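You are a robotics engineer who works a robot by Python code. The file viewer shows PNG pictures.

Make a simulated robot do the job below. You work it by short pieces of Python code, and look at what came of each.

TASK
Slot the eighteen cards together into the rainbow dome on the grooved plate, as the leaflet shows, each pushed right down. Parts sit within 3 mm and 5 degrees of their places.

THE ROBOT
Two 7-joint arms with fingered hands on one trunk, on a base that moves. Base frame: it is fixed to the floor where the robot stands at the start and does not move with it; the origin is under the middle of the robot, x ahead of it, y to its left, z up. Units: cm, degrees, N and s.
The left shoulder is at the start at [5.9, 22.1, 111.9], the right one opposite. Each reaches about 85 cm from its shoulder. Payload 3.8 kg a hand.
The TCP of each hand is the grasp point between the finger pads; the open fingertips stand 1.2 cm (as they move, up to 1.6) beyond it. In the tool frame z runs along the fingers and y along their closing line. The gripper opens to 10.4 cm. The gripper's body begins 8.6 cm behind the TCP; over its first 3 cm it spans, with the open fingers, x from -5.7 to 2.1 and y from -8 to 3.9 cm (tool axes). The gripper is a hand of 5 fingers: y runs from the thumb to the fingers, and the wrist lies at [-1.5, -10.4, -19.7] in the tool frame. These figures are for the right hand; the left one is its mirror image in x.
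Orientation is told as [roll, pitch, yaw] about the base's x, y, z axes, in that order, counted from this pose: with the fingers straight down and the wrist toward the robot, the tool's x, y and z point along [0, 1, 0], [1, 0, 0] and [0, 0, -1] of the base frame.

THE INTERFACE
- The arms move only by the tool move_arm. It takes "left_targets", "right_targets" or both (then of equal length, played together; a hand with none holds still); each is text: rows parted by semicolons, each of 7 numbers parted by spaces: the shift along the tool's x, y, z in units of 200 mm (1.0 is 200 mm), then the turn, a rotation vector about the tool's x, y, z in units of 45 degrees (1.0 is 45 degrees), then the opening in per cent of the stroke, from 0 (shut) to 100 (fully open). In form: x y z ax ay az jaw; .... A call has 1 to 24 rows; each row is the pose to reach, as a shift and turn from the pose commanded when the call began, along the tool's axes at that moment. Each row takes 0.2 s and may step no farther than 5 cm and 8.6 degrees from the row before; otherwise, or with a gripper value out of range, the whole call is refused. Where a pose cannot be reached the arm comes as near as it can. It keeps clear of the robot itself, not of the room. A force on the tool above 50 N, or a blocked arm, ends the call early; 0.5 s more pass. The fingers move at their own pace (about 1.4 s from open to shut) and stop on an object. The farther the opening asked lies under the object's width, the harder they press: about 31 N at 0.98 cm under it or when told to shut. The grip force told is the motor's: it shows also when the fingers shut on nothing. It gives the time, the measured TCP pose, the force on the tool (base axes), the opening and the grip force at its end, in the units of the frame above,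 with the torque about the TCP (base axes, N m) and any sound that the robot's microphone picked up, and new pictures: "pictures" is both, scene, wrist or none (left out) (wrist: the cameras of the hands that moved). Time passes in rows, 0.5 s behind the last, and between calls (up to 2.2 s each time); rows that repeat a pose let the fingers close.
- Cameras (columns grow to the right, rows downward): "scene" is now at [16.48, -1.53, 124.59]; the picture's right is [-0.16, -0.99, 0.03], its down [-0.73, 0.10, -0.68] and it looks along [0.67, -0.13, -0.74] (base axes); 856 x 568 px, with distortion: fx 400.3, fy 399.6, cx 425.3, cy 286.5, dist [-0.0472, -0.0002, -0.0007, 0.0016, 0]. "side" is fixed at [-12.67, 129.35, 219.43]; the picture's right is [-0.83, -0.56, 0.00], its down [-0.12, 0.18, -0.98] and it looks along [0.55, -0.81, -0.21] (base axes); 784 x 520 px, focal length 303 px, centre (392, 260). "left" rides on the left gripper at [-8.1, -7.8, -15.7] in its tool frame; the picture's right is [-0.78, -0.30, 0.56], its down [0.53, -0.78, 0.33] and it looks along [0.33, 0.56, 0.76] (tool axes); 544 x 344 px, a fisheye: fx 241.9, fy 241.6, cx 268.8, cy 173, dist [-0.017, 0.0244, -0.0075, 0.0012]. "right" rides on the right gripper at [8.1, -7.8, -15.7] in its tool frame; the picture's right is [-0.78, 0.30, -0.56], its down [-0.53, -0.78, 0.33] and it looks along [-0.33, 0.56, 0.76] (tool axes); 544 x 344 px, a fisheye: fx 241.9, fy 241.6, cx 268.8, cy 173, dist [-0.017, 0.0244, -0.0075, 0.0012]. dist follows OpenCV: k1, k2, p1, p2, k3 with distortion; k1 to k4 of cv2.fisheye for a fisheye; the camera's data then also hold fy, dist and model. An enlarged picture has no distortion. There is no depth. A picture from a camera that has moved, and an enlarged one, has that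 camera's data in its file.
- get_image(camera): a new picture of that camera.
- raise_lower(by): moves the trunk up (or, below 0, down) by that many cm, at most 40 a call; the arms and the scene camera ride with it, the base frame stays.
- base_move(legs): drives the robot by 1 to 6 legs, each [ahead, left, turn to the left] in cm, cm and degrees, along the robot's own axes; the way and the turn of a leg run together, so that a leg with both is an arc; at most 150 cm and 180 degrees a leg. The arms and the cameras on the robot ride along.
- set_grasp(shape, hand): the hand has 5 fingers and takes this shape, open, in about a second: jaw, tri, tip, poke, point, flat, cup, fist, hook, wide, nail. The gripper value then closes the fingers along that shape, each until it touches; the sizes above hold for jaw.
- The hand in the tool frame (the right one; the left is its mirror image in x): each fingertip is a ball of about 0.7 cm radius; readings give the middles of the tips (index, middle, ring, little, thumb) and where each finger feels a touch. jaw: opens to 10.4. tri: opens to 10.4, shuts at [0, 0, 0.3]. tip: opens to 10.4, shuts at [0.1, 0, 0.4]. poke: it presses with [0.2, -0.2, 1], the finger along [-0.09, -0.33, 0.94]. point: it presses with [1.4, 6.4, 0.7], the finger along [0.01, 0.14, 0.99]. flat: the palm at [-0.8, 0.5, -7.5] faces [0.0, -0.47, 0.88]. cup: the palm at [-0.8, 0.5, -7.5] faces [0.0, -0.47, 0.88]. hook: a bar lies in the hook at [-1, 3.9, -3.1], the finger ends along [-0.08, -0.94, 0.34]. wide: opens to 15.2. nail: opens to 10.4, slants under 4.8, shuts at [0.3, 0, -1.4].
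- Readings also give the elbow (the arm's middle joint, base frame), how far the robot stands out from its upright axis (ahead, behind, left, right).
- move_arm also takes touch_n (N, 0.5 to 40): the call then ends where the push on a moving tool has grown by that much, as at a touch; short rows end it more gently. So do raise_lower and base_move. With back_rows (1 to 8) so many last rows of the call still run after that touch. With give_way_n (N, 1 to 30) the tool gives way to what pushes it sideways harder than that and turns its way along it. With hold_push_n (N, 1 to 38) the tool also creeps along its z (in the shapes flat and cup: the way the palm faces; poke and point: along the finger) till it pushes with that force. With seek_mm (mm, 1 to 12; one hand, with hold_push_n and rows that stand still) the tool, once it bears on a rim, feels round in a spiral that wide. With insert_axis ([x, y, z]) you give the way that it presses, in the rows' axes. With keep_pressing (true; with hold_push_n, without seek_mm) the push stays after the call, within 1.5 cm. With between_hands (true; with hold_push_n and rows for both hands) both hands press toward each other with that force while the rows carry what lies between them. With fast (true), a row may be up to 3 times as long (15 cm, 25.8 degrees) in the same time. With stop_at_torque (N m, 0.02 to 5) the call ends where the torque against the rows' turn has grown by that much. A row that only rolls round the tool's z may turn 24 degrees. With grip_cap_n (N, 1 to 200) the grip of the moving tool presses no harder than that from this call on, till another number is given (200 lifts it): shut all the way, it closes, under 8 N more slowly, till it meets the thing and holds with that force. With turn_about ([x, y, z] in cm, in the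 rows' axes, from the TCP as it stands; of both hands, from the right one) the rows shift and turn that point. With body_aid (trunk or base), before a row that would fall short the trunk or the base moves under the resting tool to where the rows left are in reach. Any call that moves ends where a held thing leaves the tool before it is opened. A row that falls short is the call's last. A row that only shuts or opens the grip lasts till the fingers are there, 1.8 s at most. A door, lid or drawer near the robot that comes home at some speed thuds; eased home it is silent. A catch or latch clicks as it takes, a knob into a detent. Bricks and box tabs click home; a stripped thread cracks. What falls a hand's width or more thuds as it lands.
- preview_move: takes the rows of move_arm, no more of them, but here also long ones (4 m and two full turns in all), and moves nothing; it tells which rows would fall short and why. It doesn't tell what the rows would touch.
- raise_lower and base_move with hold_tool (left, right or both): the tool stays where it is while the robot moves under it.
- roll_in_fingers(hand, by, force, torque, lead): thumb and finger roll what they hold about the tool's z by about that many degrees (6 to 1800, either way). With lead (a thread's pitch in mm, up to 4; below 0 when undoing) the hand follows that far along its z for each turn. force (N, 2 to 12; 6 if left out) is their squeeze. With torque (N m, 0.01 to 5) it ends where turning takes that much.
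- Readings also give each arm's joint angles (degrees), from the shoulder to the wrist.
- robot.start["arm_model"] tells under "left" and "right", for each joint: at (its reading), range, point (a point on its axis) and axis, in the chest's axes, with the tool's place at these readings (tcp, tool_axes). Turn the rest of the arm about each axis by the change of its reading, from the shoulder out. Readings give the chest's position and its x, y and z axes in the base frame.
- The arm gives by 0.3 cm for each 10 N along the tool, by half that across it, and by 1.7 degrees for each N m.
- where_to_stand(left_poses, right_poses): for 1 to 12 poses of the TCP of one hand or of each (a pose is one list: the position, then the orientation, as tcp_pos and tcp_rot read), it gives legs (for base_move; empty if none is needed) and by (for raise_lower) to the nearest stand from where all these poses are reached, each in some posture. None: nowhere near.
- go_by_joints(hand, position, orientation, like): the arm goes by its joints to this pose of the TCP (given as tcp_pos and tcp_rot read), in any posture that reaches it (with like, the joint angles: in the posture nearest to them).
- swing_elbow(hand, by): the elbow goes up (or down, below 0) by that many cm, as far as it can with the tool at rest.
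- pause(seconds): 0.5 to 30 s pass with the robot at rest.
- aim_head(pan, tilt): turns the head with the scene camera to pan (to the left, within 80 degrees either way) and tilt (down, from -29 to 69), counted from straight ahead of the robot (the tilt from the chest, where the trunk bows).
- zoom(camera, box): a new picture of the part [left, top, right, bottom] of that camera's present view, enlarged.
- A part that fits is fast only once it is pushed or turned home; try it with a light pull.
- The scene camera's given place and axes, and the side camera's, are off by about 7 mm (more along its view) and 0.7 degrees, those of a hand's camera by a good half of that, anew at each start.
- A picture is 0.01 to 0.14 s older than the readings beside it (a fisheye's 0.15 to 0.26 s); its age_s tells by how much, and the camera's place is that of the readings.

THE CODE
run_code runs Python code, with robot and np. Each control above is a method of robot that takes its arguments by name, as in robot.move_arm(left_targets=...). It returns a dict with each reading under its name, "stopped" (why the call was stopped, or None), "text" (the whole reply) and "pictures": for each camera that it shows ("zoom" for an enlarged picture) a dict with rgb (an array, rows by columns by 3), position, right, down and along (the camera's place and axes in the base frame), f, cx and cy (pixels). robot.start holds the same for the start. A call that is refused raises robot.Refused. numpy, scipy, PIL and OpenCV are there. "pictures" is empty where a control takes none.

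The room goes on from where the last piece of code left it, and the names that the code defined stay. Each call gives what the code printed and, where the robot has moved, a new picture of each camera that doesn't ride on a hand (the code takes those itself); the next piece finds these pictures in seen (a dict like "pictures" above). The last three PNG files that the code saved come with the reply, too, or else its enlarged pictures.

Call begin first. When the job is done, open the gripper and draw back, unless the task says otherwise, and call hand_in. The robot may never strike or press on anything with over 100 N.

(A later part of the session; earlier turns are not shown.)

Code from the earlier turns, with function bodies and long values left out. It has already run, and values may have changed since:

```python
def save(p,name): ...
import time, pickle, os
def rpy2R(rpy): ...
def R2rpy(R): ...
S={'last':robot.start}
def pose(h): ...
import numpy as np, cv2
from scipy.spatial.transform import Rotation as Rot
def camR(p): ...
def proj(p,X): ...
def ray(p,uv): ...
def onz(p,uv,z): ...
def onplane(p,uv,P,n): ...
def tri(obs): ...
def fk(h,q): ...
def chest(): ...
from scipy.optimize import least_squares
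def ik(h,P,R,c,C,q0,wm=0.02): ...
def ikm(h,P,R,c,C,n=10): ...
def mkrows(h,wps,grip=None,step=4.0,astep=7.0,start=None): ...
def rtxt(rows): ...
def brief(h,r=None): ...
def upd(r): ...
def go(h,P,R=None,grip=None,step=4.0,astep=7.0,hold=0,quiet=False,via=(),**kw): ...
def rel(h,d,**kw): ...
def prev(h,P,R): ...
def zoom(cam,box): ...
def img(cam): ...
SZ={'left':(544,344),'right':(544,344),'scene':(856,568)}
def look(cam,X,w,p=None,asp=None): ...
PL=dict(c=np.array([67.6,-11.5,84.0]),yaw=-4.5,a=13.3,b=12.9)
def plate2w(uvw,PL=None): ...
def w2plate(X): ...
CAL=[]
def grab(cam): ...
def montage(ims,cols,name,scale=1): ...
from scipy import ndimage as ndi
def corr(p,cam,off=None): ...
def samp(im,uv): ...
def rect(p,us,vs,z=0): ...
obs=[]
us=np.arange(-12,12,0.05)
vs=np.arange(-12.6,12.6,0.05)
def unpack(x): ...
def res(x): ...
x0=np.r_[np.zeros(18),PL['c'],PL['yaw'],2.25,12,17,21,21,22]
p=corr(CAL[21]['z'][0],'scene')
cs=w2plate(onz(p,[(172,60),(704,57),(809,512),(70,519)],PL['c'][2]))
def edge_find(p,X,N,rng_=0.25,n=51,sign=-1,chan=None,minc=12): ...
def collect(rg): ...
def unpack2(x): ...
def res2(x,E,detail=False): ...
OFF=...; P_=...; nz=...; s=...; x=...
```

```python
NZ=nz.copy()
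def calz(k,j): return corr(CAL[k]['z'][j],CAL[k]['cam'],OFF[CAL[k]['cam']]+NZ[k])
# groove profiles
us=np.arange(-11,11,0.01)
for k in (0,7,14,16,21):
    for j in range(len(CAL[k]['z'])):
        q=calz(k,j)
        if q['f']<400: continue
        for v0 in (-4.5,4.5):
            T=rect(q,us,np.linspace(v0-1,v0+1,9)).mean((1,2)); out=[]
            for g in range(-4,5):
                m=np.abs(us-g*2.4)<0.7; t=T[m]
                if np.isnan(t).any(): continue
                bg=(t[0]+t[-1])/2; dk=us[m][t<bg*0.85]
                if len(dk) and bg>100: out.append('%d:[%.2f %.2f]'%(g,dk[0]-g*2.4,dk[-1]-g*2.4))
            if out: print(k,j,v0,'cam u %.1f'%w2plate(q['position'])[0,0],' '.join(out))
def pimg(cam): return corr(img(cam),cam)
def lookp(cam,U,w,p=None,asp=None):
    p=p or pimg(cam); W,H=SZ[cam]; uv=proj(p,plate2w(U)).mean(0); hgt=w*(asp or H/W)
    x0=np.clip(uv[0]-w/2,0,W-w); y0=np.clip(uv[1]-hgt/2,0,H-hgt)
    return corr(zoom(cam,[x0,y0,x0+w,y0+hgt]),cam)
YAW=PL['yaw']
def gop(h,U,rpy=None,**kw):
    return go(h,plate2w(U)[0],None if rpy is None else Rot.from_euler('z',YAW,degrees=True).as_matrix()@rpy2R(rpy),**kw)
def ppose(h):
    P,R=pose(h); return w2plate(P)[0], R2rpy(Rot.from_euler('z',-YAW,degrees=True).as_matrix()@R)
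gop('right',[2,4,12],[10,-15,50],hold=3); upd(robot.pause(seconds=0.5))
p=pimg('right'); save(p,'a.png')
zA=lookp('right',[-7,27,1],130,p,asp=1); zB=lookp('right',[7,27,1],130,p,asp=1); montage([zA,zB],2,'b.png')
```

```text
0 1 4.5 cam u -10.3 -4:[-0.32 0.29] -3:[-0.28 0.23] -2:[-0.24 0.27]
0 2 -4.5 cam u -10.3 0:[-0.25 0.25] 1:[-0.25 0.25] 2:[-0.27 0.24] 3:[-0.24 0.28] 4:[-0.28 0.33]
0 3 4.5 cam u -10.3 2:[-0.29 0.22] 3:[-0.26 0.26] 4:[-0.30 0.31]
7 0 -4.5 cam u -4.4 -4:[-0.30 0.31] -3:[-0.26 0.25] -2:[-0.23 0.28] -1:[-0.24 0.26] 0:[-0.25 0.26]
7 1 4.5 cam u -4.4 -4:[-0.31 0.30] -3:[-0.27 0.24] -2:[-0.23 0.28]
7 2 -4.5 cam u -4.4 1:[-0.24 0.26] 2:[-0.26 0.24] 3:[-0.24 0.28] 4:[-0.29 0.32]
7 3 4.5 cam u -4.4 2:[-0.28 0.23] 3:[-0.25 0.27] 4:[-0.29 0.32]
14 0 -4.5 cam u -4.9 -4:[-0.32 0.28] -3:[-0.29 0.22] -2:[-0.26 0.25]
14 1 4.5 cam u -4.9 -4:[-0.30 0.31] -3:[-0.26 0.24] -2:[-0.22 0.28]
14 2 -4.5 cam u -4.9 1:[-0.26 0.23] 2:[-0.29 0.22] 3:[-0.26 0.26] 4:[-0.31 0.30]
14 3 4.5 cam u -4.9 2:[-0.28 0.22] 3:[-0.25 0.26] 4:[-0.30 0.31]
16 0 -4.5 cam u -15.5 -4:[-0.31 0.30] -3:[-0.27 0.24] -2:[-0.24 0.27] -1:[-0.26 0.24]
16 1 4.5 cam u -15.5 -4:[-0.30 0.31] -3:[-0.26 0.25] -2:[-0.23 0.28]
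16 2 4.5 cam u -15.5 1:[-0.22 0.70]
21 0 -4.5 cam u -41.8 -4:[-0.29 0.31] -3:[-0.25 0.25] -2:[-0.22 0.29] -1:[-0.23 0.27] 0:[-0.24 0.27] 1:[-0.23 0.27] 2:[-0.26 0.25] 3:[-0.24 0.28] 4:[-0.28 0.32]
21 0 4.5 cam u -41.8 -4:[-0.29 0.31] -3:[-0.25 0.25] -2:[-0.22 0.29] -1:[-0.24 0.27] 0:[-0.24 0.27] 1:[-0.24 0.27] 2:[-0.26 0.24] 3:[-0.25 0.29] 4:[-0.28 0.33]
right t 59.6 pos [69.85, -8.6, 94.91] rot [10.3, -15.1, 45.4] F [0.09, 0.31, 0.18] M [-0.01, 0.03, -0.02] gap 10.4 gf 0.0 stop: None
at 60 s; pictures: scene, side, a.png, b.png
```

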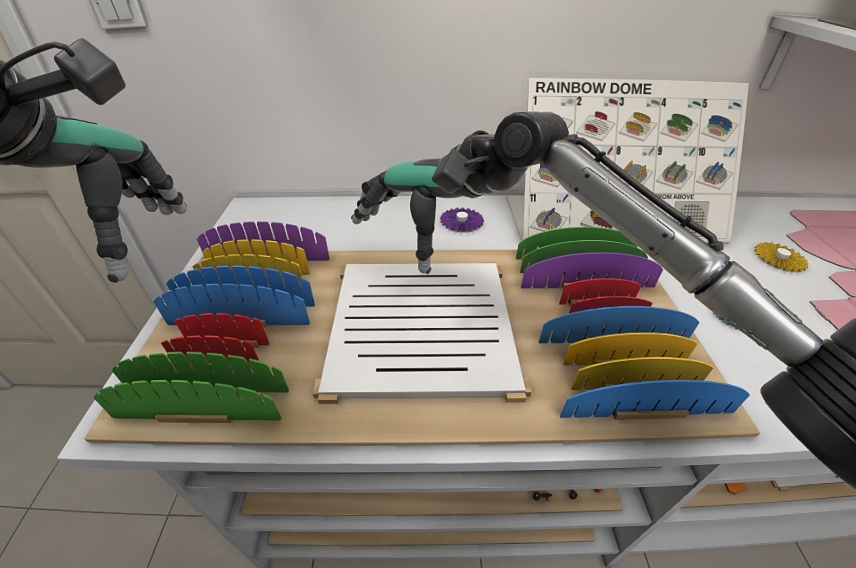

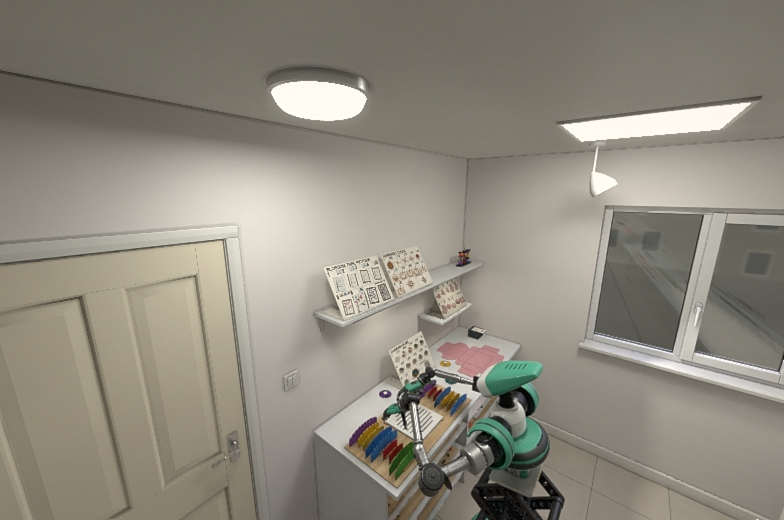

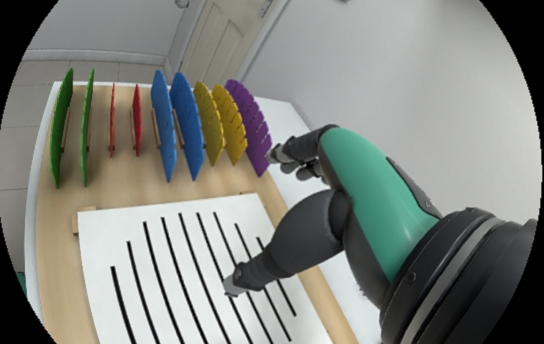

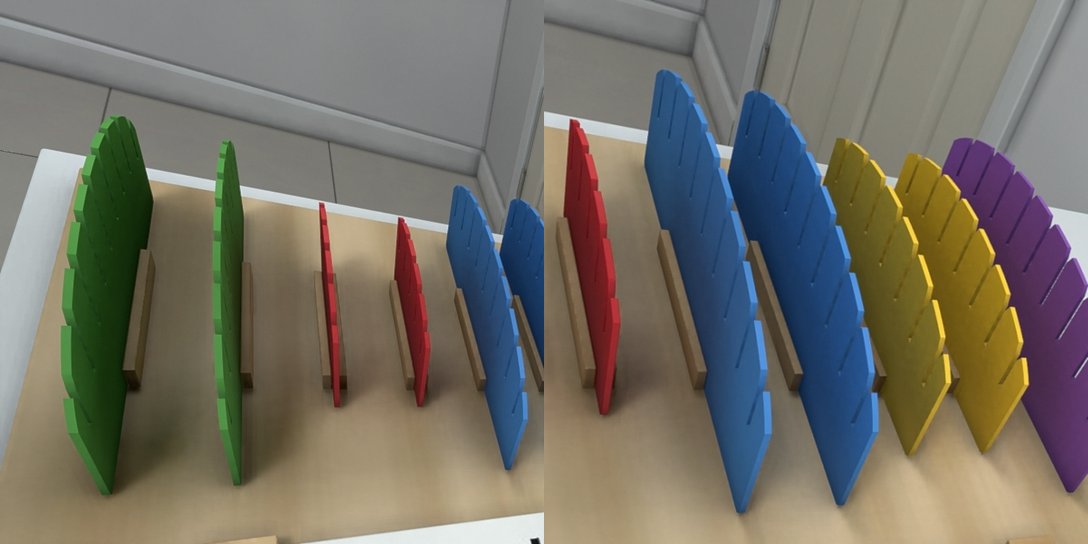

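```python
upd(robot.aim_head(pan=20,tilt=35)); upd(robot.pause(seconds=0.5))
ps=pimg('scene')
zS1=lookp('scene',[-9,27,1],230,ps); zS2=lookp('scene',[7,27,1],190,ps)
save(zS1,'a.png'); save(zS2,'b.png')
for w in(-1.2,):
    print(w2plate(onz(zA,[(108,494),(238,485),(337,406),(423,405),(508,469)],PL['c'][2]+w)))
    print(w2plate(onz(zB,[(61,414),(198,513),(296,505),(367,455),(441,455),(528,492)],PL['c'][2]+w)))
```

```text
[[-15.99  17.21  -1.2 ]
 [-12.    17.2   -1.2 ]
 [ -8.02  22.08  -1.2 ]
 [ -3.85  22.13  -1.2 ]
 [ -0.01  16.96  -1.2 ]]
[[-3.99 22.01 -1.2 ]
 [ 0.01 16.86 -1.2 ]
 [ 3.95 16.89 -1.2 ]
 [ 8.05 19.4  -1.2 ]
 [11.97 19.22 -1.2 ]
 [16.07 16.6  -1.2 ]]
at 62 s; pictures: scene, side, a.png, b.png
```

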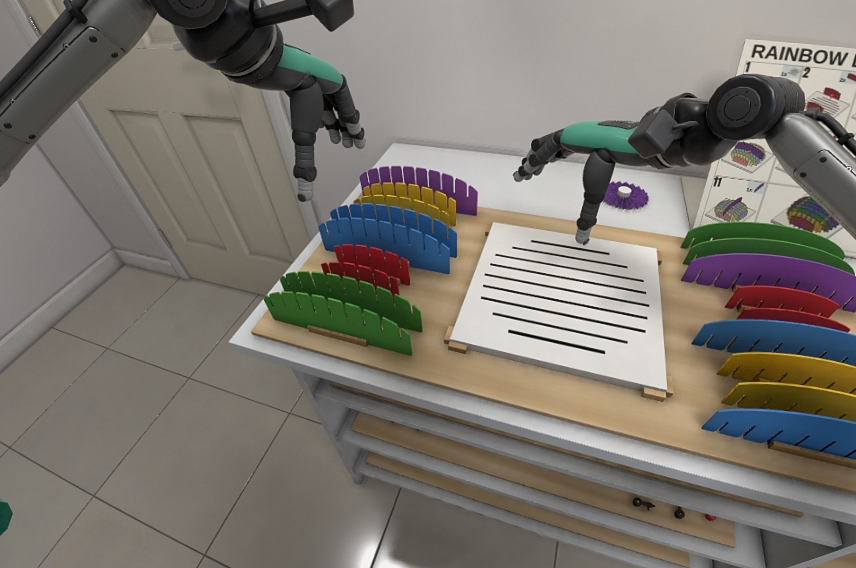

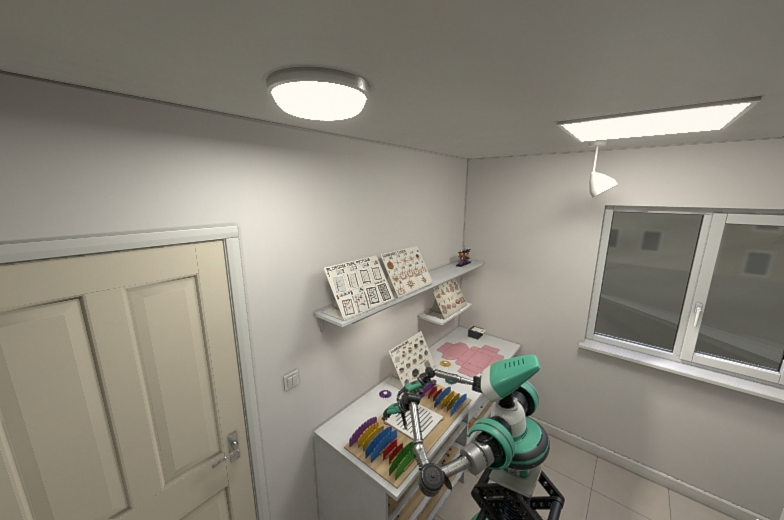

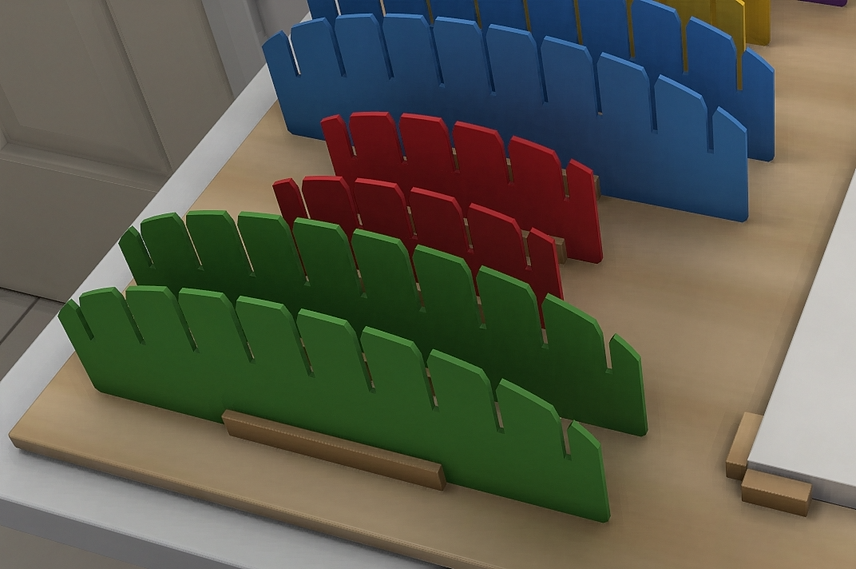

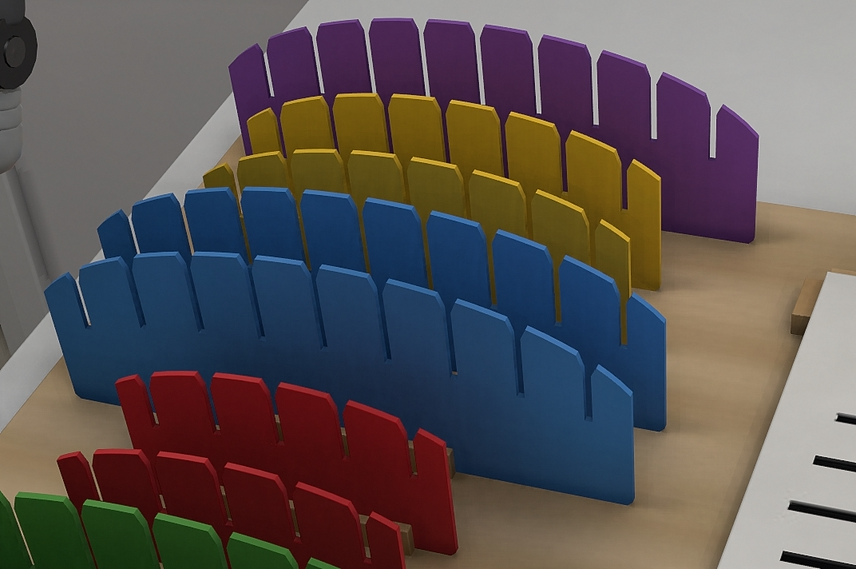

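```python
def rectplane(p,O,e1,e2,r1,r2,s=0.025,grid=True):
    a=np.arange(r1[0],r1[1],s); b=np.arange(r2[1],r2[0],-s); A,B=np.meshgrid(a,b)
    U=np.array(O)+A[...,None]*np.array(e1)+B[...,None]*np.array(e2)
    im=np.nan_to_num(samp(p['rgb'],proj(p,plate2w(U.reshape(-1,3))))).reshape(len(b),len(a),3).astype(np.uint8).copy()
    if grid:
        ov=im.copy()
        for t in range(int(np.ceil(r1[0])),int(np.floor(r1[1]))+1):
            x=int(round((t-r1[0])/s)); cv2.line(ov,(x,0),(x,len(b)),(255,255,255),1); cv2.putText(im,str(t),(x+2,12),0,0.4,(255,255,0),1);cv2.putText(ov,str(t),(x+2,12),0,0.4,(255,255,0),1)
        for t in range(int(np.ceil(r2[0])),int(np.floor(r2[1]))+1):
            y=int(round((r2[1]-t)/s)); cv2.line(ov,(0,y),(len(a),y),(255,255,255),1); cv2.putText(im,str(t),(2,y-2),0,0.4,(255,255,0),1);cv2.putText(ov,str(t),(2,y-2),0,0.4,(255,255,0),1)
        im=cv2.addWeighted(im,0.65,ov,0.35,0)
    return im
ims=[rectplane(z,[u-0.15,28,-1.2],[0,-1,0],[0,0,1],(-13,13),(-0.5,9),s=0.03) for z,u in[(zS1,-16),(zS1,-4),(zS2,0),(zS2,12),(zS2,16),(zS1,-8)]]
montage(ims,2,'a.png')
```

```text
at 62 s; pictures: a.png
```

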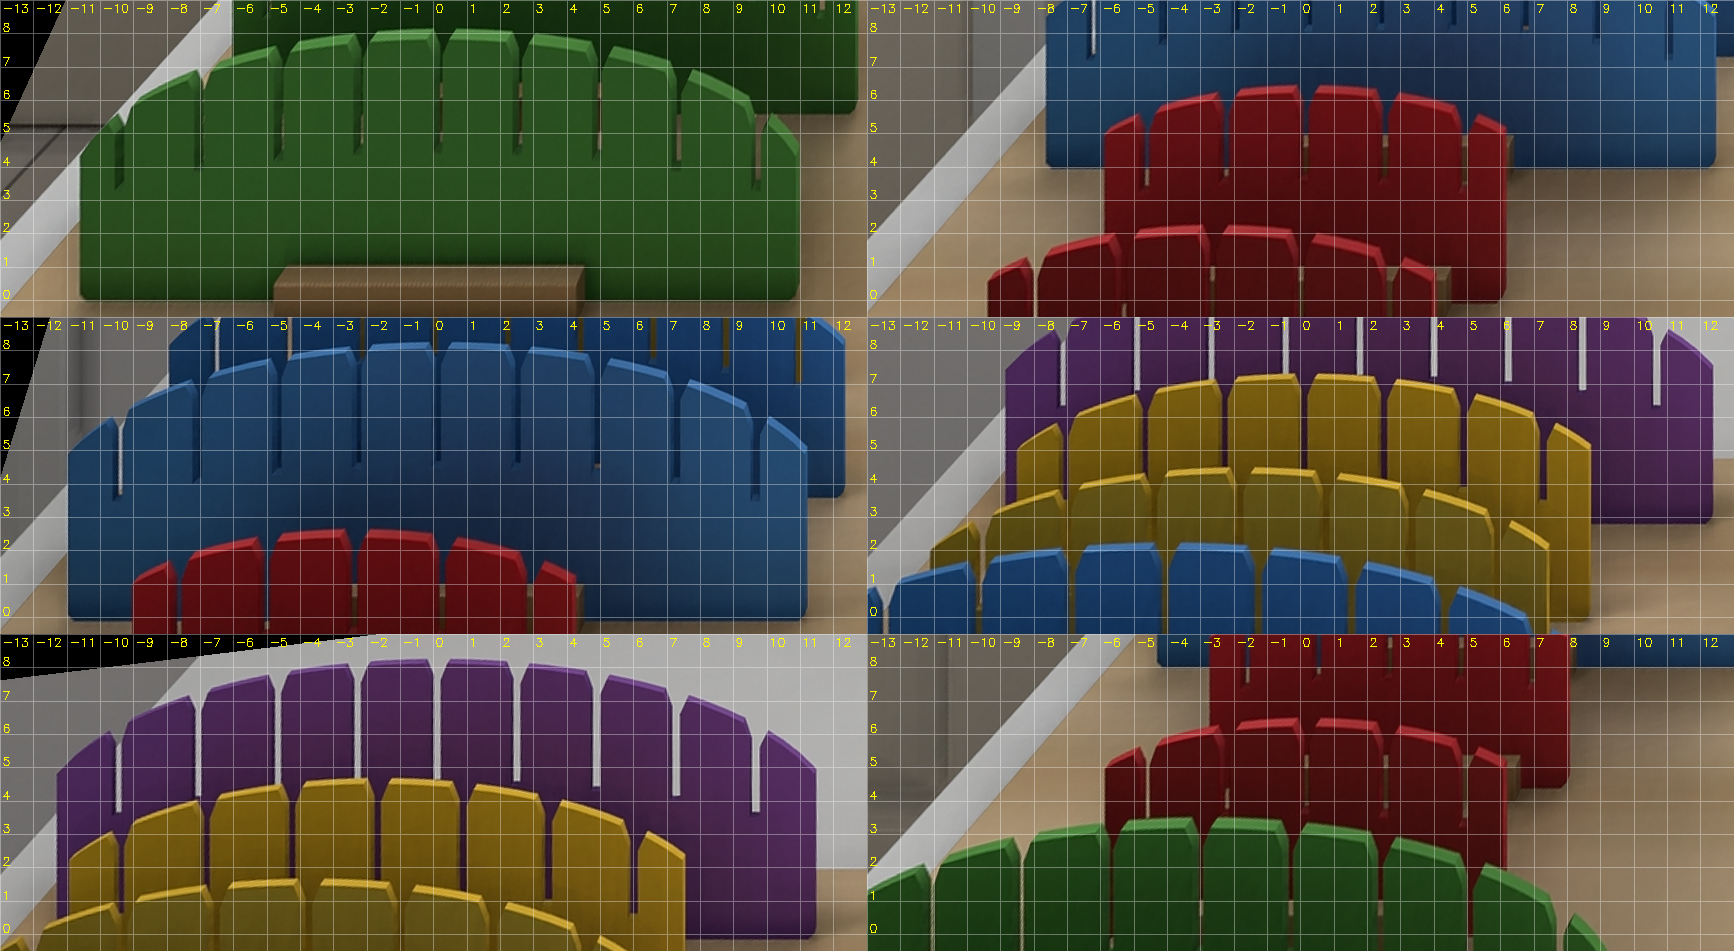

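```python
gop('right',[-8,0,22],[0,0,90],hold=2); upd(robot.aim_head(pan=0,tilt=25))
ims=[]
for shp in ('jaw','tri'):
    upd(robot.set_grasp(shape=shp,hand='right'))
    for g in (20,3):
        r=rel('right',[0,0,0],grip=g,hold=3); print(shp,g,r['right_fingertips'])
        P,R=pose('right'); U=w2plate(P)[0]
        z=lookp('scene',U+[0,0,4],200,asp=0.9)
        ims.append(rectplane(z,U+[-0.3,0,0],[0,-1,0],[0,0,1],(-8,8),(-2,10),s=0.025))
montage(ims,2,'a.png')
```

```text
right t 63.8 pos [59.26, -12.09, 104.49] rot [-0.3, -0.1, 85.0] F [-0.98, -0.06, -0.33] M [-0.01, 0.01, -0.01] gap 10.4 gf 0.1 stop: None
right t 68.2 pos [59.26, -12.09, 104.48] rot [-0.2, -0.1, 84.9] F [-0.01, -0.14, -0.04] M [0.02, -0.02, -0.02] gap 2.01 gf 0.1 stop: None
jaw 20 [[0.66, 1.77, 0.4], [-1.08, 1.73, 0.43], [-2.65, 1.76, 0.05], [-4.27, 1.97, -1.29], [-0.04, -1.79, 0.26]]
right t 69.8 pos [59.26, -12.09, 104.48] rot [-0.2, -0.1, 84.9] F [0.23, -0.12, -0.03] M [0.0, 0.0, -0.01] gap 0.4 gf 0.1 stop: None
jaw 3 [[0.57, 0.91, 0.4], [-1.05, 0.85, 0.42], [-2.66, 0.88, 0.07], [-4.34, 1.23, -1.17], [0.03, -0.98, 0.33]]
right t 73.4 pos [59.26, -12.09, 104.48] rot [-0.2, -0.1, 84.9] F [0.07, -0.04, -0.04] M [0.01, -0.03, 0.01] gap 1.77 gf 0.0 stop: None
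tri 20 [[0.94, 1.68, 0.4], [-0.94, 1.66, 0.44], [-2.48, -0.75, -5.54], [-3.7, -0.8, -6.2], [0.02, -1.72, 0.31]]
right t 74.8 pos [59.26, -12.09, 104.48] rot [-0.2, -0.1, 84.9] F [-0.07, 0.01, -0.24] M [0.01, -0.03, 0.03] gap 0.2 gf 0.1 stop: None
tri 3 [[0.92, 0.79, 0.32], [-0.95, 0.9, 0.41], [-2.48, -0.8, -5.53], [-3.7, -0.8, -6.2], [-0.06, -0.91, 0.3]]
at 75 s; pictures: scene, side, a.png
```

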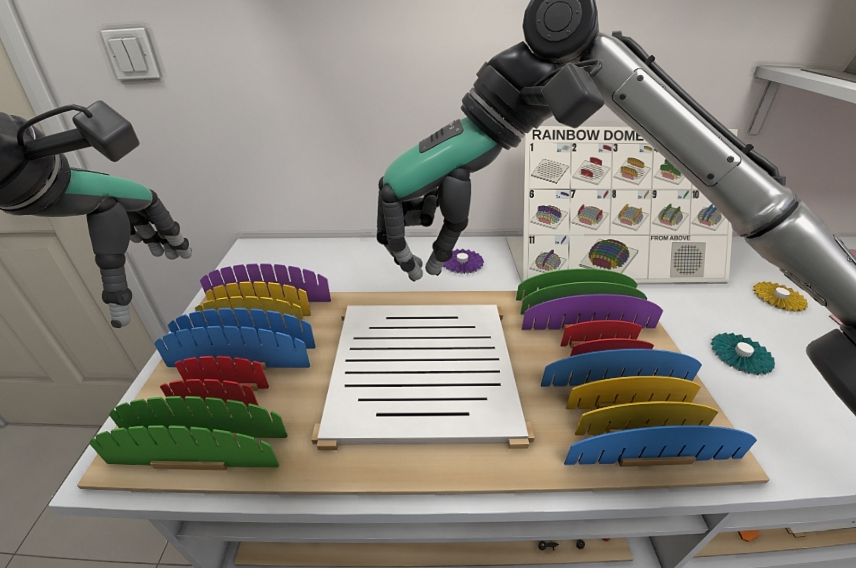

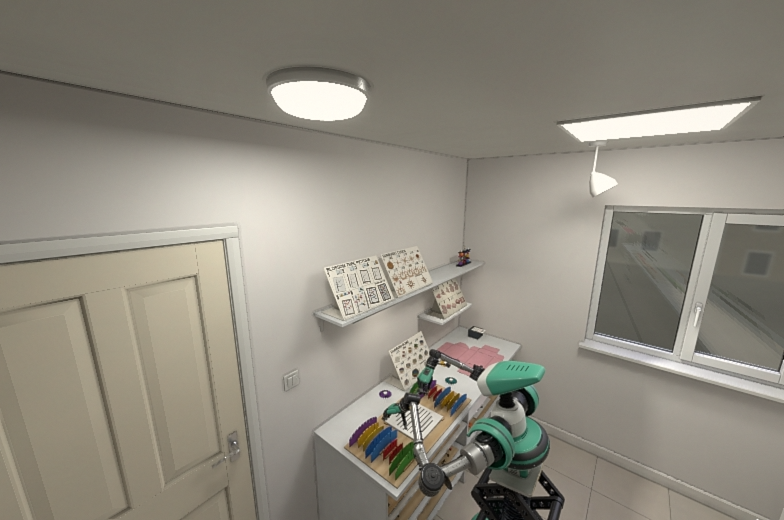

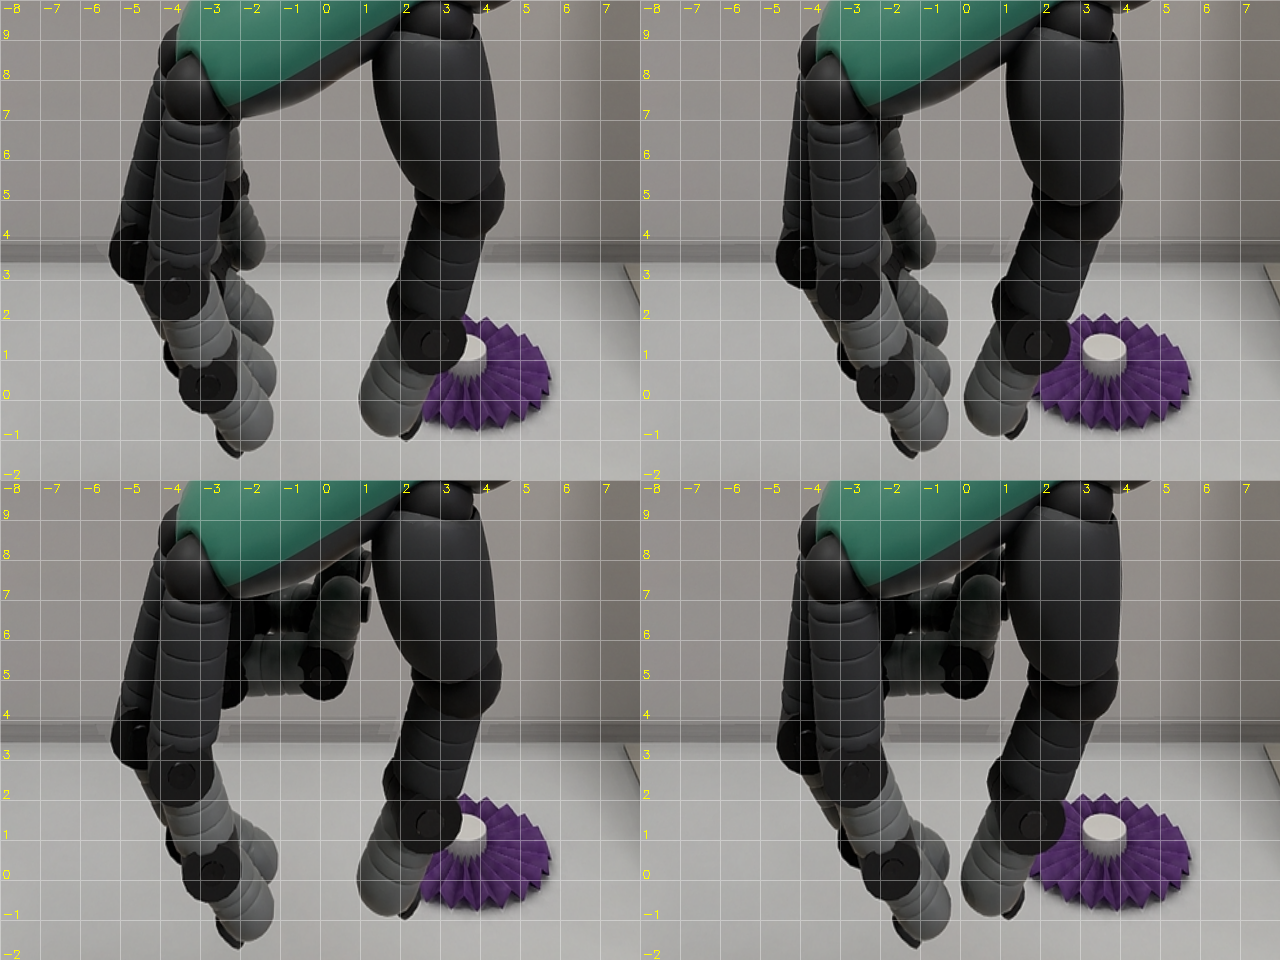

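```python
gop('right',[-12,-12,26],[0,0,45],hold=2); upd(robot.aim_head(pan=-20,tilt=35))
gop('right',[-22,-30,24],[0,0,30],hold=2); upd(robot.pause(seconds=0.5))
ps=pimg('scene')
zT1=lookp('scene',[-11,-28,1],230,ps); zT2=lookp('scene',[7,-28,1],190,ps)
ims=[rectplane(z,[u-0.15,-28,-1.2],[0,-1,0],[0,0,1],(-13,13),(-0.5,9),s=0.03) for z,u in[(zT1,-16),(zT1,-12),(zT1,-4),(zT2,0),(zT2,8),(zT2,16)]]
montage(ims,2,'a.png')
z=lookp('scene',[-16,-21,1],90,ps); 
save(rectplane(z,[-16-0.15,-28,-1.2],[0,-1,0],[0,0,1],(-12,-3),(-0.5,5),s=0.01),'b.png')
```

```text
right t 76.9 pos [54.23, -23.1, 108.62] rot [0.2, 0.3, 40.5] F [-0.29, -0.54, -0.31] M [0.0, 0.05, 0.04] gap 0.24 gf 0.0 stop: None
right t 80.1 pos [42.74, -40.01, 106.85] rot [-0.4, -0.4, 25.0] F [-0.59, -0.08, -0.13] M [-0.03, 0.04, -0.03] gap 0.24 gf 0.1 stop: None
at 81 s; pictures: scene, side, a.png, b.png
```

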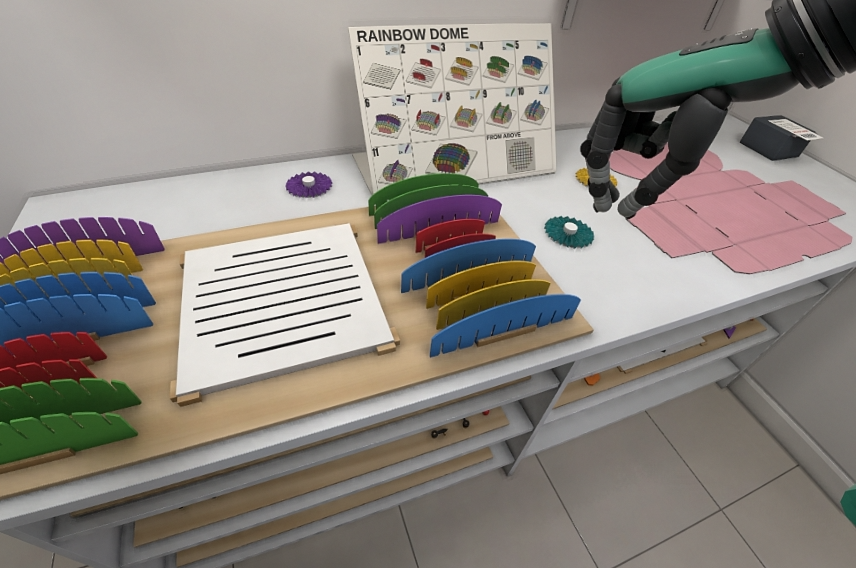

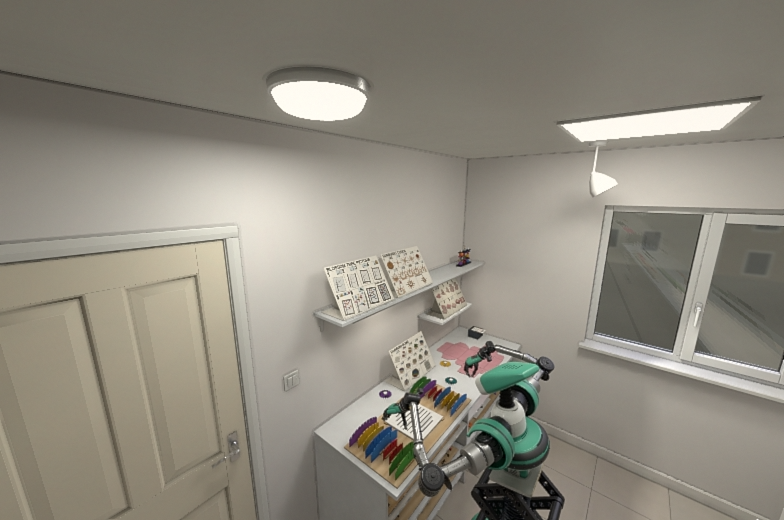

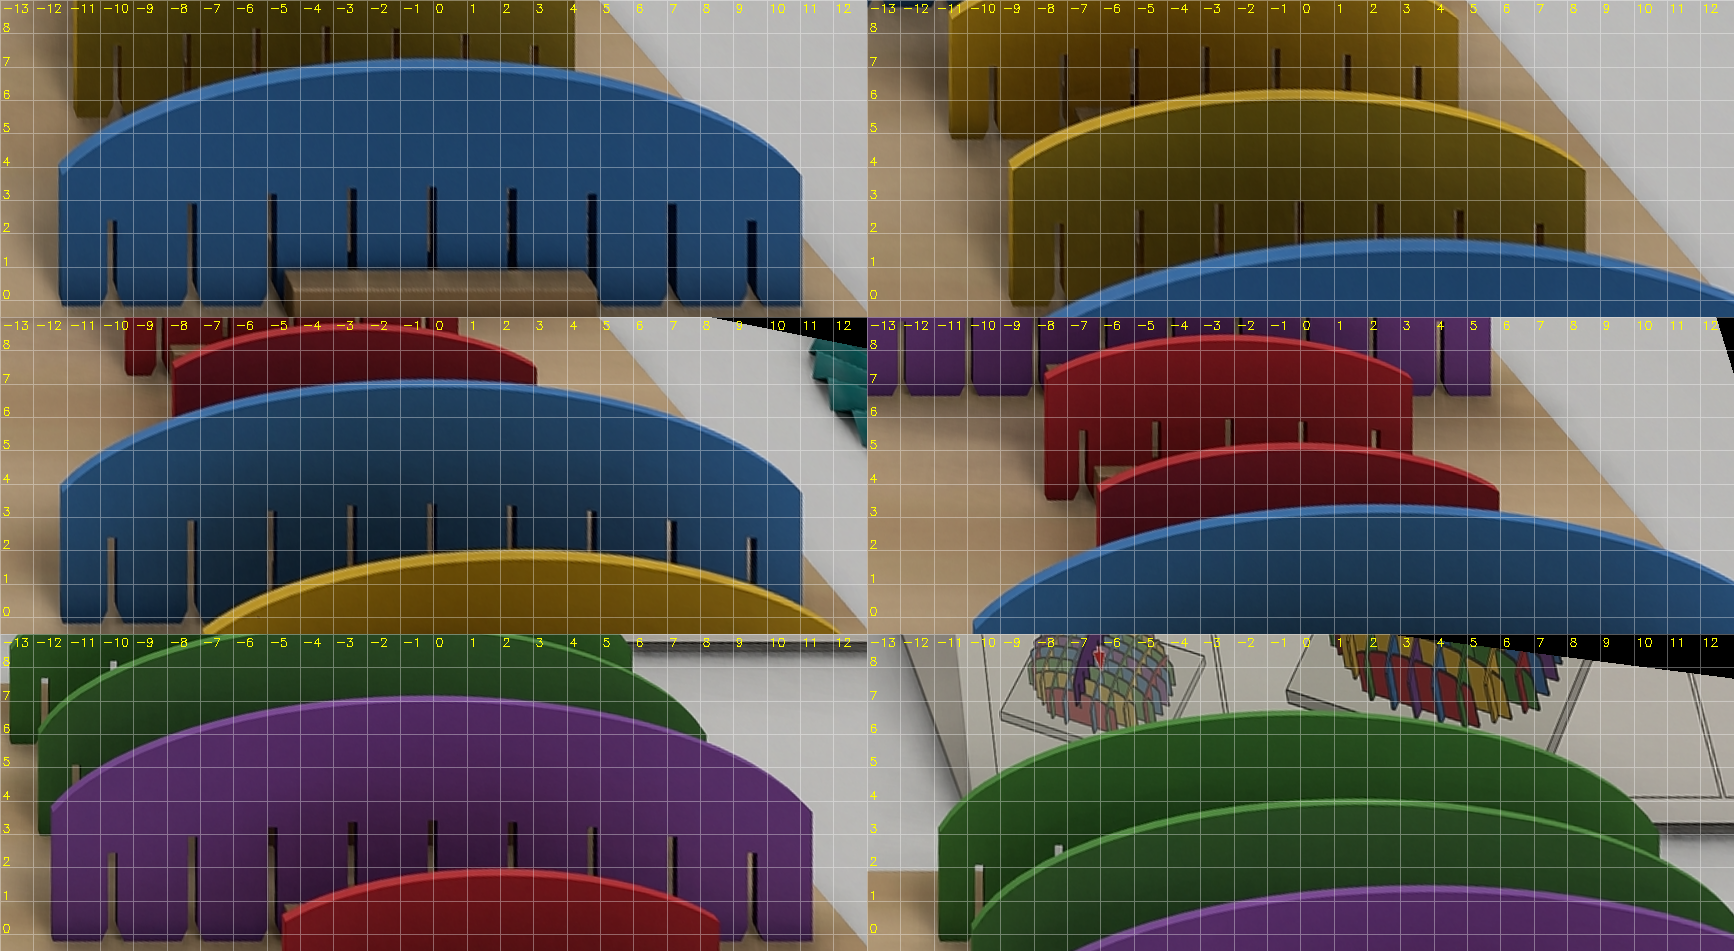

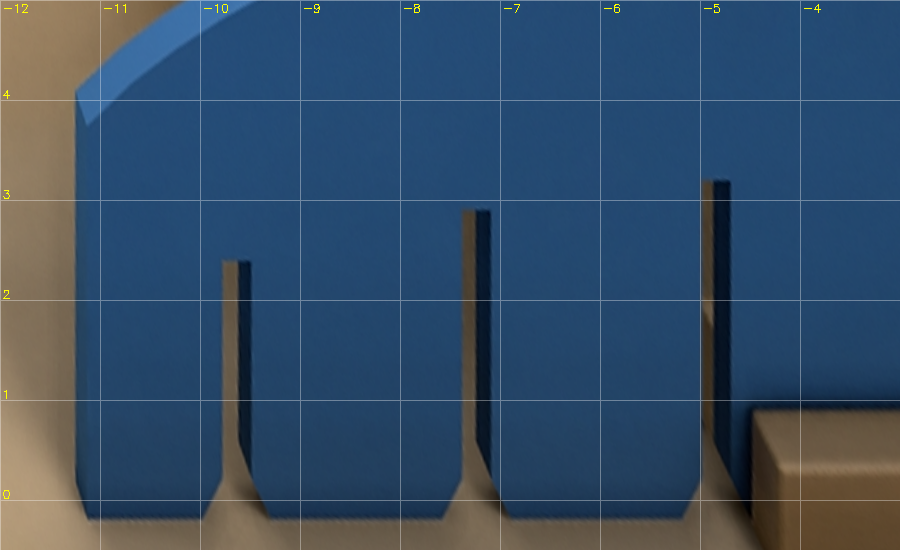

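```python
lib2=r'''
COL=['red','yellow','green','blue','purple']; RAD=dict(zip(COL,[9.6,7.2,4.8,2.4,0.]))
SH=dict(t=0.26,H0=8.2,c=6.4,R=13.0,dH=1.0); LEN=dict(zip(COL,[11.95,17.2,21.5,22.1,22.7]))
def cardH(col,a,upper=False):
    r2=RAD[col]**2+np.asarray(a)**2
    return SH['H0']-SH['c']*(1-np.sqrt(np.maximum(1-r2/SH['R']**2,0)))-(SH['dH'] if upper else 0)
def outline(col,upper=False):
    L=LEN[col]/2; P=[];N=[];K=[]
    aa=np.arange(-11.4,11.5,0.4); aa=aa[np.abs(aa)<L-0.3]; tooth=np.abs((aa+1.2)%2.4-1.2)>0.55
    for a in (aa[tooth] if upper else aa): P.append([a,0]);N.append([0,-1]);K.append(0)
    for sg in(-1,1):
        for h in np.arange(0.5,cardH(col,L,upper)-0.3,0.25): P.append([sg*L,h]);N.append([sg,0]);K.append(1)
    for a in (aa if upper else aa[tooth]):
        d=(cardH(col,a+.01)-cardH(col,a-.01))/.02; n=np.array([-d,1])/np.hypot(d,1)
        P.append([a,cardH(col,a,upper)]);N.append(n);K.append(2)
    return np.array(P,float),np.array(N,float),np.array(K)
def cscore(col,c):
    R,G,B=c[...,0],c[...,1],c[...,2]; s=R+G+B+25
    if col=='red': return (R-np.maximum(G,B))/s/0.22
    if col=='green': return np.minimum((G-R)/s/0.08,(G-B)/s/0.10)
    if col=='blue': return np.minimum((B-R)/s/0.16,(G-R)/s/0.05)
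    if col=='yellow': return np.minimum((G-B)/s/0.21,(R-G)/s/0.02)
    if col=='purple': return np.minimum((B-G)/s/0.10,(R-G)/s/0.045)
# card pose: (O,M) in the plate frame; M columns = (normal, along, up)
def cpose(x): return np.array(x[:3],float), Rot.from_euler('xyz',x[3:6],degrees=True).as_matrix()
def silpts(col,upper,x,p):
    P,N,K=outline(col,upper); O,M=cpose(x); cam=(w2plate(p['position'])[0]-O)@M
    face=((cam[1:]-P)*N).sum(1)>0; sg=np.where(face,-1,1)*np.sign(cam[0])
    X=np.c_[sg*SH['t']/2,P]; T=np.c_[0*sg,-N[:,1],N[:,0]]
    return X,T,np.c_[0*sg,N],K,abs(cam[0])/np.linalg.norm(cam)
def measure(col,upper,x,p,rg,keep=None):
    X,T,N,K,graz=silpts(col,upper,x,p); O,M=cpose(x); Xw=plate2w(O+X@M.T)
    uv=proj(p,Xw); t=proj(p,plate2w(O+(X+0.05*T)@M.T))-uv; t/=np.linalg.norm(t,axis=1)[:,None]
    n=np.c_[t[:,1],-t[:,0]]; o=proj(p,plate2w(O+(X+0.05*N)@M.T))-uv; n*=np.sign((n*o).sum(1))[:,None]
    dist=np.linalg.norm(Xw-p['position'],axis=1)
    r0=ray(p,uv); r1=ray(p,uv+n); cmpx=np.linalg.norm(r1-r0,axis=1)*dist
    out=[]; H,W=p['rgb'].shape[:2]
    front=((Xw-p['position'])@camR(p))[:,2]>1
    for i in range(len(X)):
        if not front[i] or (keep is not None and not keep(X[i],K[i],O+M@X[i])): continue
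        m=int(rg/cmpx[i])+5; s=np.arange(-m,m+0.01,0.5); q=uv[i]+s[:,None]*n[i]
        if q.min()<1 or q[:,0].max()>W-2 or q[:,1].max()>H-2: continue
        qq=np.concatenate([q+k*t[i] for k in(-1.5,0,1.5)]).astype(np.float32)
        c=cv2.remap(p['rgb'],qq[:,0][None],qq[:,1][None],cv2.INTER_LINEAR)[0].astype(float).reshape(3,-1,3).mean(0)
        ins=cscore(col,c)>0.6; j=np.nonzero(ins[:-1]&~ins[1:])[0]
        j=[k for k in j if 7<=k<len(s)-9 and ins[k-5:k].all() and not ins[k+1:k+8].any()]
        if not j: continue
        k=min(j,key=lambda k:abs(s[k])); ci=c[k-6:k-3].mean(0); co=c[k+5:k+8].mean(0); d=ci-co
        if np.linalg.norm(d)<25: continue
        f=(c[k-6:k+8]-co)@d/(d@d); jj=np.nonzero((f[:-1]>=0.5)&(f[1:]<0.5))[0]
        if len(jj)!=1: continue
        jj=jj[0]; se=s[k-6+jj]+0.5*(f[jj]-0.5)/(f[jj]-f[jj+1]); e=uv[i]+se*n[i]
        out.append((i,e))
    if not out: return None
    idx=np.array([o[0] for o in out]); e=np.array([o[1] for o in out]); rr=ray(p,e)
    pn=np.cross(rr,ray(p,e+t[idx])); pn/=np.linalg.norm(pn,axis=1)[:,None]
    return dict(idx=idx,e=e,pn=pn,X=X[idx],K=K[idx],p=p)
def resid(x,ms):
    O,M=cpose(x); return [((plate2w(O+m['X']@M.T)-m['p']['position'])*m['pn']).sum(1) for m in ms]
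def fitcard(col,upper,x0,views,rgs=(0.5,0.25,0.12),prior=(1,1,1,8,8,8),keep=None,verbose=True):
    x0=np.array(x0,float); x=x0.copy()
    for rg in rgs:
        ms=[m for m in (measure(col,upper,x,p,rg,keep) for p in views) if m is not None]
        if not ms: print('no edges'); return x0,[]
        fs=max(0.02,rg/6)
        s=least_squares(lambda y:np.r_[np.concatenate(resid(y,ms)),0.05*(y-x0)/np.array(prior)],x,loss='cauchy',f_scale=fs); x=s.x
    if verbose:
        rs=resid(x,ms); print('fit',col,x.round(2),' '.join('%s:%d/%d/%d(%.3f)'%(m['p'].get('cam','?')[0],*[((m['K']==k)&(np.abs(r)<0.06)).sum() for k in range(3)],np.median(np.abs(r))) for m,r in zip(ms,rs)))
    return x,ms
def draw(p,col,upper,x,ms=()):
    im=p['rgb'].copy(); X,T,N,K,_=silpts(col,upper,x,p); O,M=cpose(x)
    for u in proj(p,plate2w(O+X@M.T)):
        if np.abs(u).max()<5000: cv2.circle(im,tuple(np.round(u*16).astype(int)),20,(255,255,255),-1,cv2.LINE_AA,4)
    for m in ms:
        if m['p'] is p:
            for u in m['e']: cv2.circle(im,tuple(np.round(u*16).astype(int)),14,(255,0,255),-1,cv2.LINE_AA,4)
    return im
'''
open('lib2.py','w').write(lib2); exec(lib2)
LR=['green','green','red','red','blue','blue','yellow','yellow','purple']; RR=['blue','yellow','yellow','blue','red','red','purple','green','green']
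FL={};FR={}
for k,col in enumerate(LR):
    FL[k]=fitcard(col,False,[-16+4*k,28,-1.2,0,0,0],[zS1,zS2,zA,zB],rgs=(0.3,0.15),prior=(1,1,1,.3,1,1))
for k,col in enumerate(RR):
    FR[k]=fitcard(col,True,[-16+4*k,-28,-1.2,0,0,0],[zT1,zT2]+[calz(j,i) for j in (5,6,7,8) for i in range(len(CAL[j]['z']))],rgs=(0.3,0.15),prior=(1,1,1,.3,1,1))
montage([draw(zS2,'purple',False,*FL[8]),draw(zS1,'green',False,*FL[0]),draw(zB,'blue',False,*FL[4]),draw(zT1,'blue',True,*FR[0])],2,'a.png')
```

```text
fit green [-16.03  27.9   -1.21   0.11  -0.07   0.05] s:28/30/2(0.008) r:25/30/34(0.006)
fit green [-12.06  27.91  -1.14   0.1    0.24   0.07] s:5/24/33(0.019) s:0/0/16(0.009) r:49/30/34(0.011)
fit red [-8.06 27.89 -1.1   0.05  0.15 -0.03] s:0/19/4(0.013) s:0/13/4(0.009) r:28/30/18(0.013)
fit red [-3.95 27.94 -1.04  0.34 -1.29 -0.  ] s:0/28/17(0.011) s:0/28/17(0.009) r:24/26/16(0.014) r:24/28/17(0.018)
fit blue [-0.06 27.92 -1.24  0.18  0.36  0.05] s:20/29/2(0.006) s:20/29/2(0.007) r:28/34/26(0.007) r:28/34/25(0.007)
fit blue [ 3.94 27.94 -1.22  0.26  0.31  0.06] s:2/20/2(0.009) s:2/21/32(0.016) r:1/17/8(0.009) r:18/34/36(0.012)
fit yellow [ 8.05 28.23 -1.41  1.    0.97  0.29] s:0/5/0(0.009) s:0/8/2(0.015) r:9/26/10(0.016)
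fit yellow [11.91 27.98 -1.21  0.34  1.23  0.02] s:2/8/0(0.007) s:2/22/28(0.013) r:9/25/28(0.012)
fit purple [15.93 27.94 -1.24  0.43  0.12  0.12] s:9/33/31(0.012) r:16/11/24(0.008)
fit blue [-16.03 -27.96  -1.35  -0.43   0.15  -0.28] s:20/26/54(0.012) l:17/13/9(0.006) l:18/13/9(0.010) l:11/13/6(0.020) l:12/13/15(0.011)
fit yellow [-11.98 -28.    -1.35  -0.29  -0.03  -0.02] s:2/21/10(0.005) s:0/0/3(0.002) l:13/13/7(0.015) l:12/12/6(0.015) l:8/13/12(0.022) l:25/16/21(0.009)
fit yellow [ -7.99 -27.99  -1.34  -0.04   0.13   0.  ] s:3/23/42(0.005) s:0/10/41(0.007) l:6/13/11(0.011) l:6/13/6(0.015) l:19/13/17(0.023) l:25/26/40(0.012)
fit blue [ -3.97 -27.96  -1.37  -0.07  -0.18   0.03] s:7/16/54(0.022) s:0/10/54(0.026) l:10/13/18(0.012) l:11/13/10(0.013) l:10/13/1(0.011) l:18/26/54(0.012)
fit red [  0.2  -27.79  -1.01   3.87  -4.06   0.46] s:0/5/5(0.007) s:0/5/5(0.016) l:6/5/12(0.052) l:8/6/1(0.051) l:15/8/0(0.024)
fit red [  3.97 -27.96  -1.32   0.05   0.37  -0.09] s:1/21/8(0.009) s:0/20/28(0.007) l:1/16/17(0.014) l:1/11/0(0.009) l:1/13/3(0.013) l:0/13/0(0.011) l:1/9/0(0.012)
fit purple [  8.   -28.01  -1.41  -0.07   0.23  -0.13] s:12/0/0(0.004) s:16/15/54(0.022) l:6/0/0(0.019) l:11/13/9(0.012) l:11/13/9(0.011) l:10/13/5(0.008) l:11/13/11(0.007)
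fit green [ 12.02 -27.94  -1.36  -0.02   0.29   0.22] s:0/9/6(0.008) l:9/11/2(0.003) l:9/11/3(0.016) l:9/11/10(0.014) l:9/11/12(0.005)
fit green [ 15.93 -27.95  -1.33  -0.1    0.24  -0.25] s:1/14/50(0.020) l:8/11/10(0.006) l:9/11/8(0.014) l:7/0/13(0.019) l:9/11/17(0.006)
at 81 s; pictures: a.png
```

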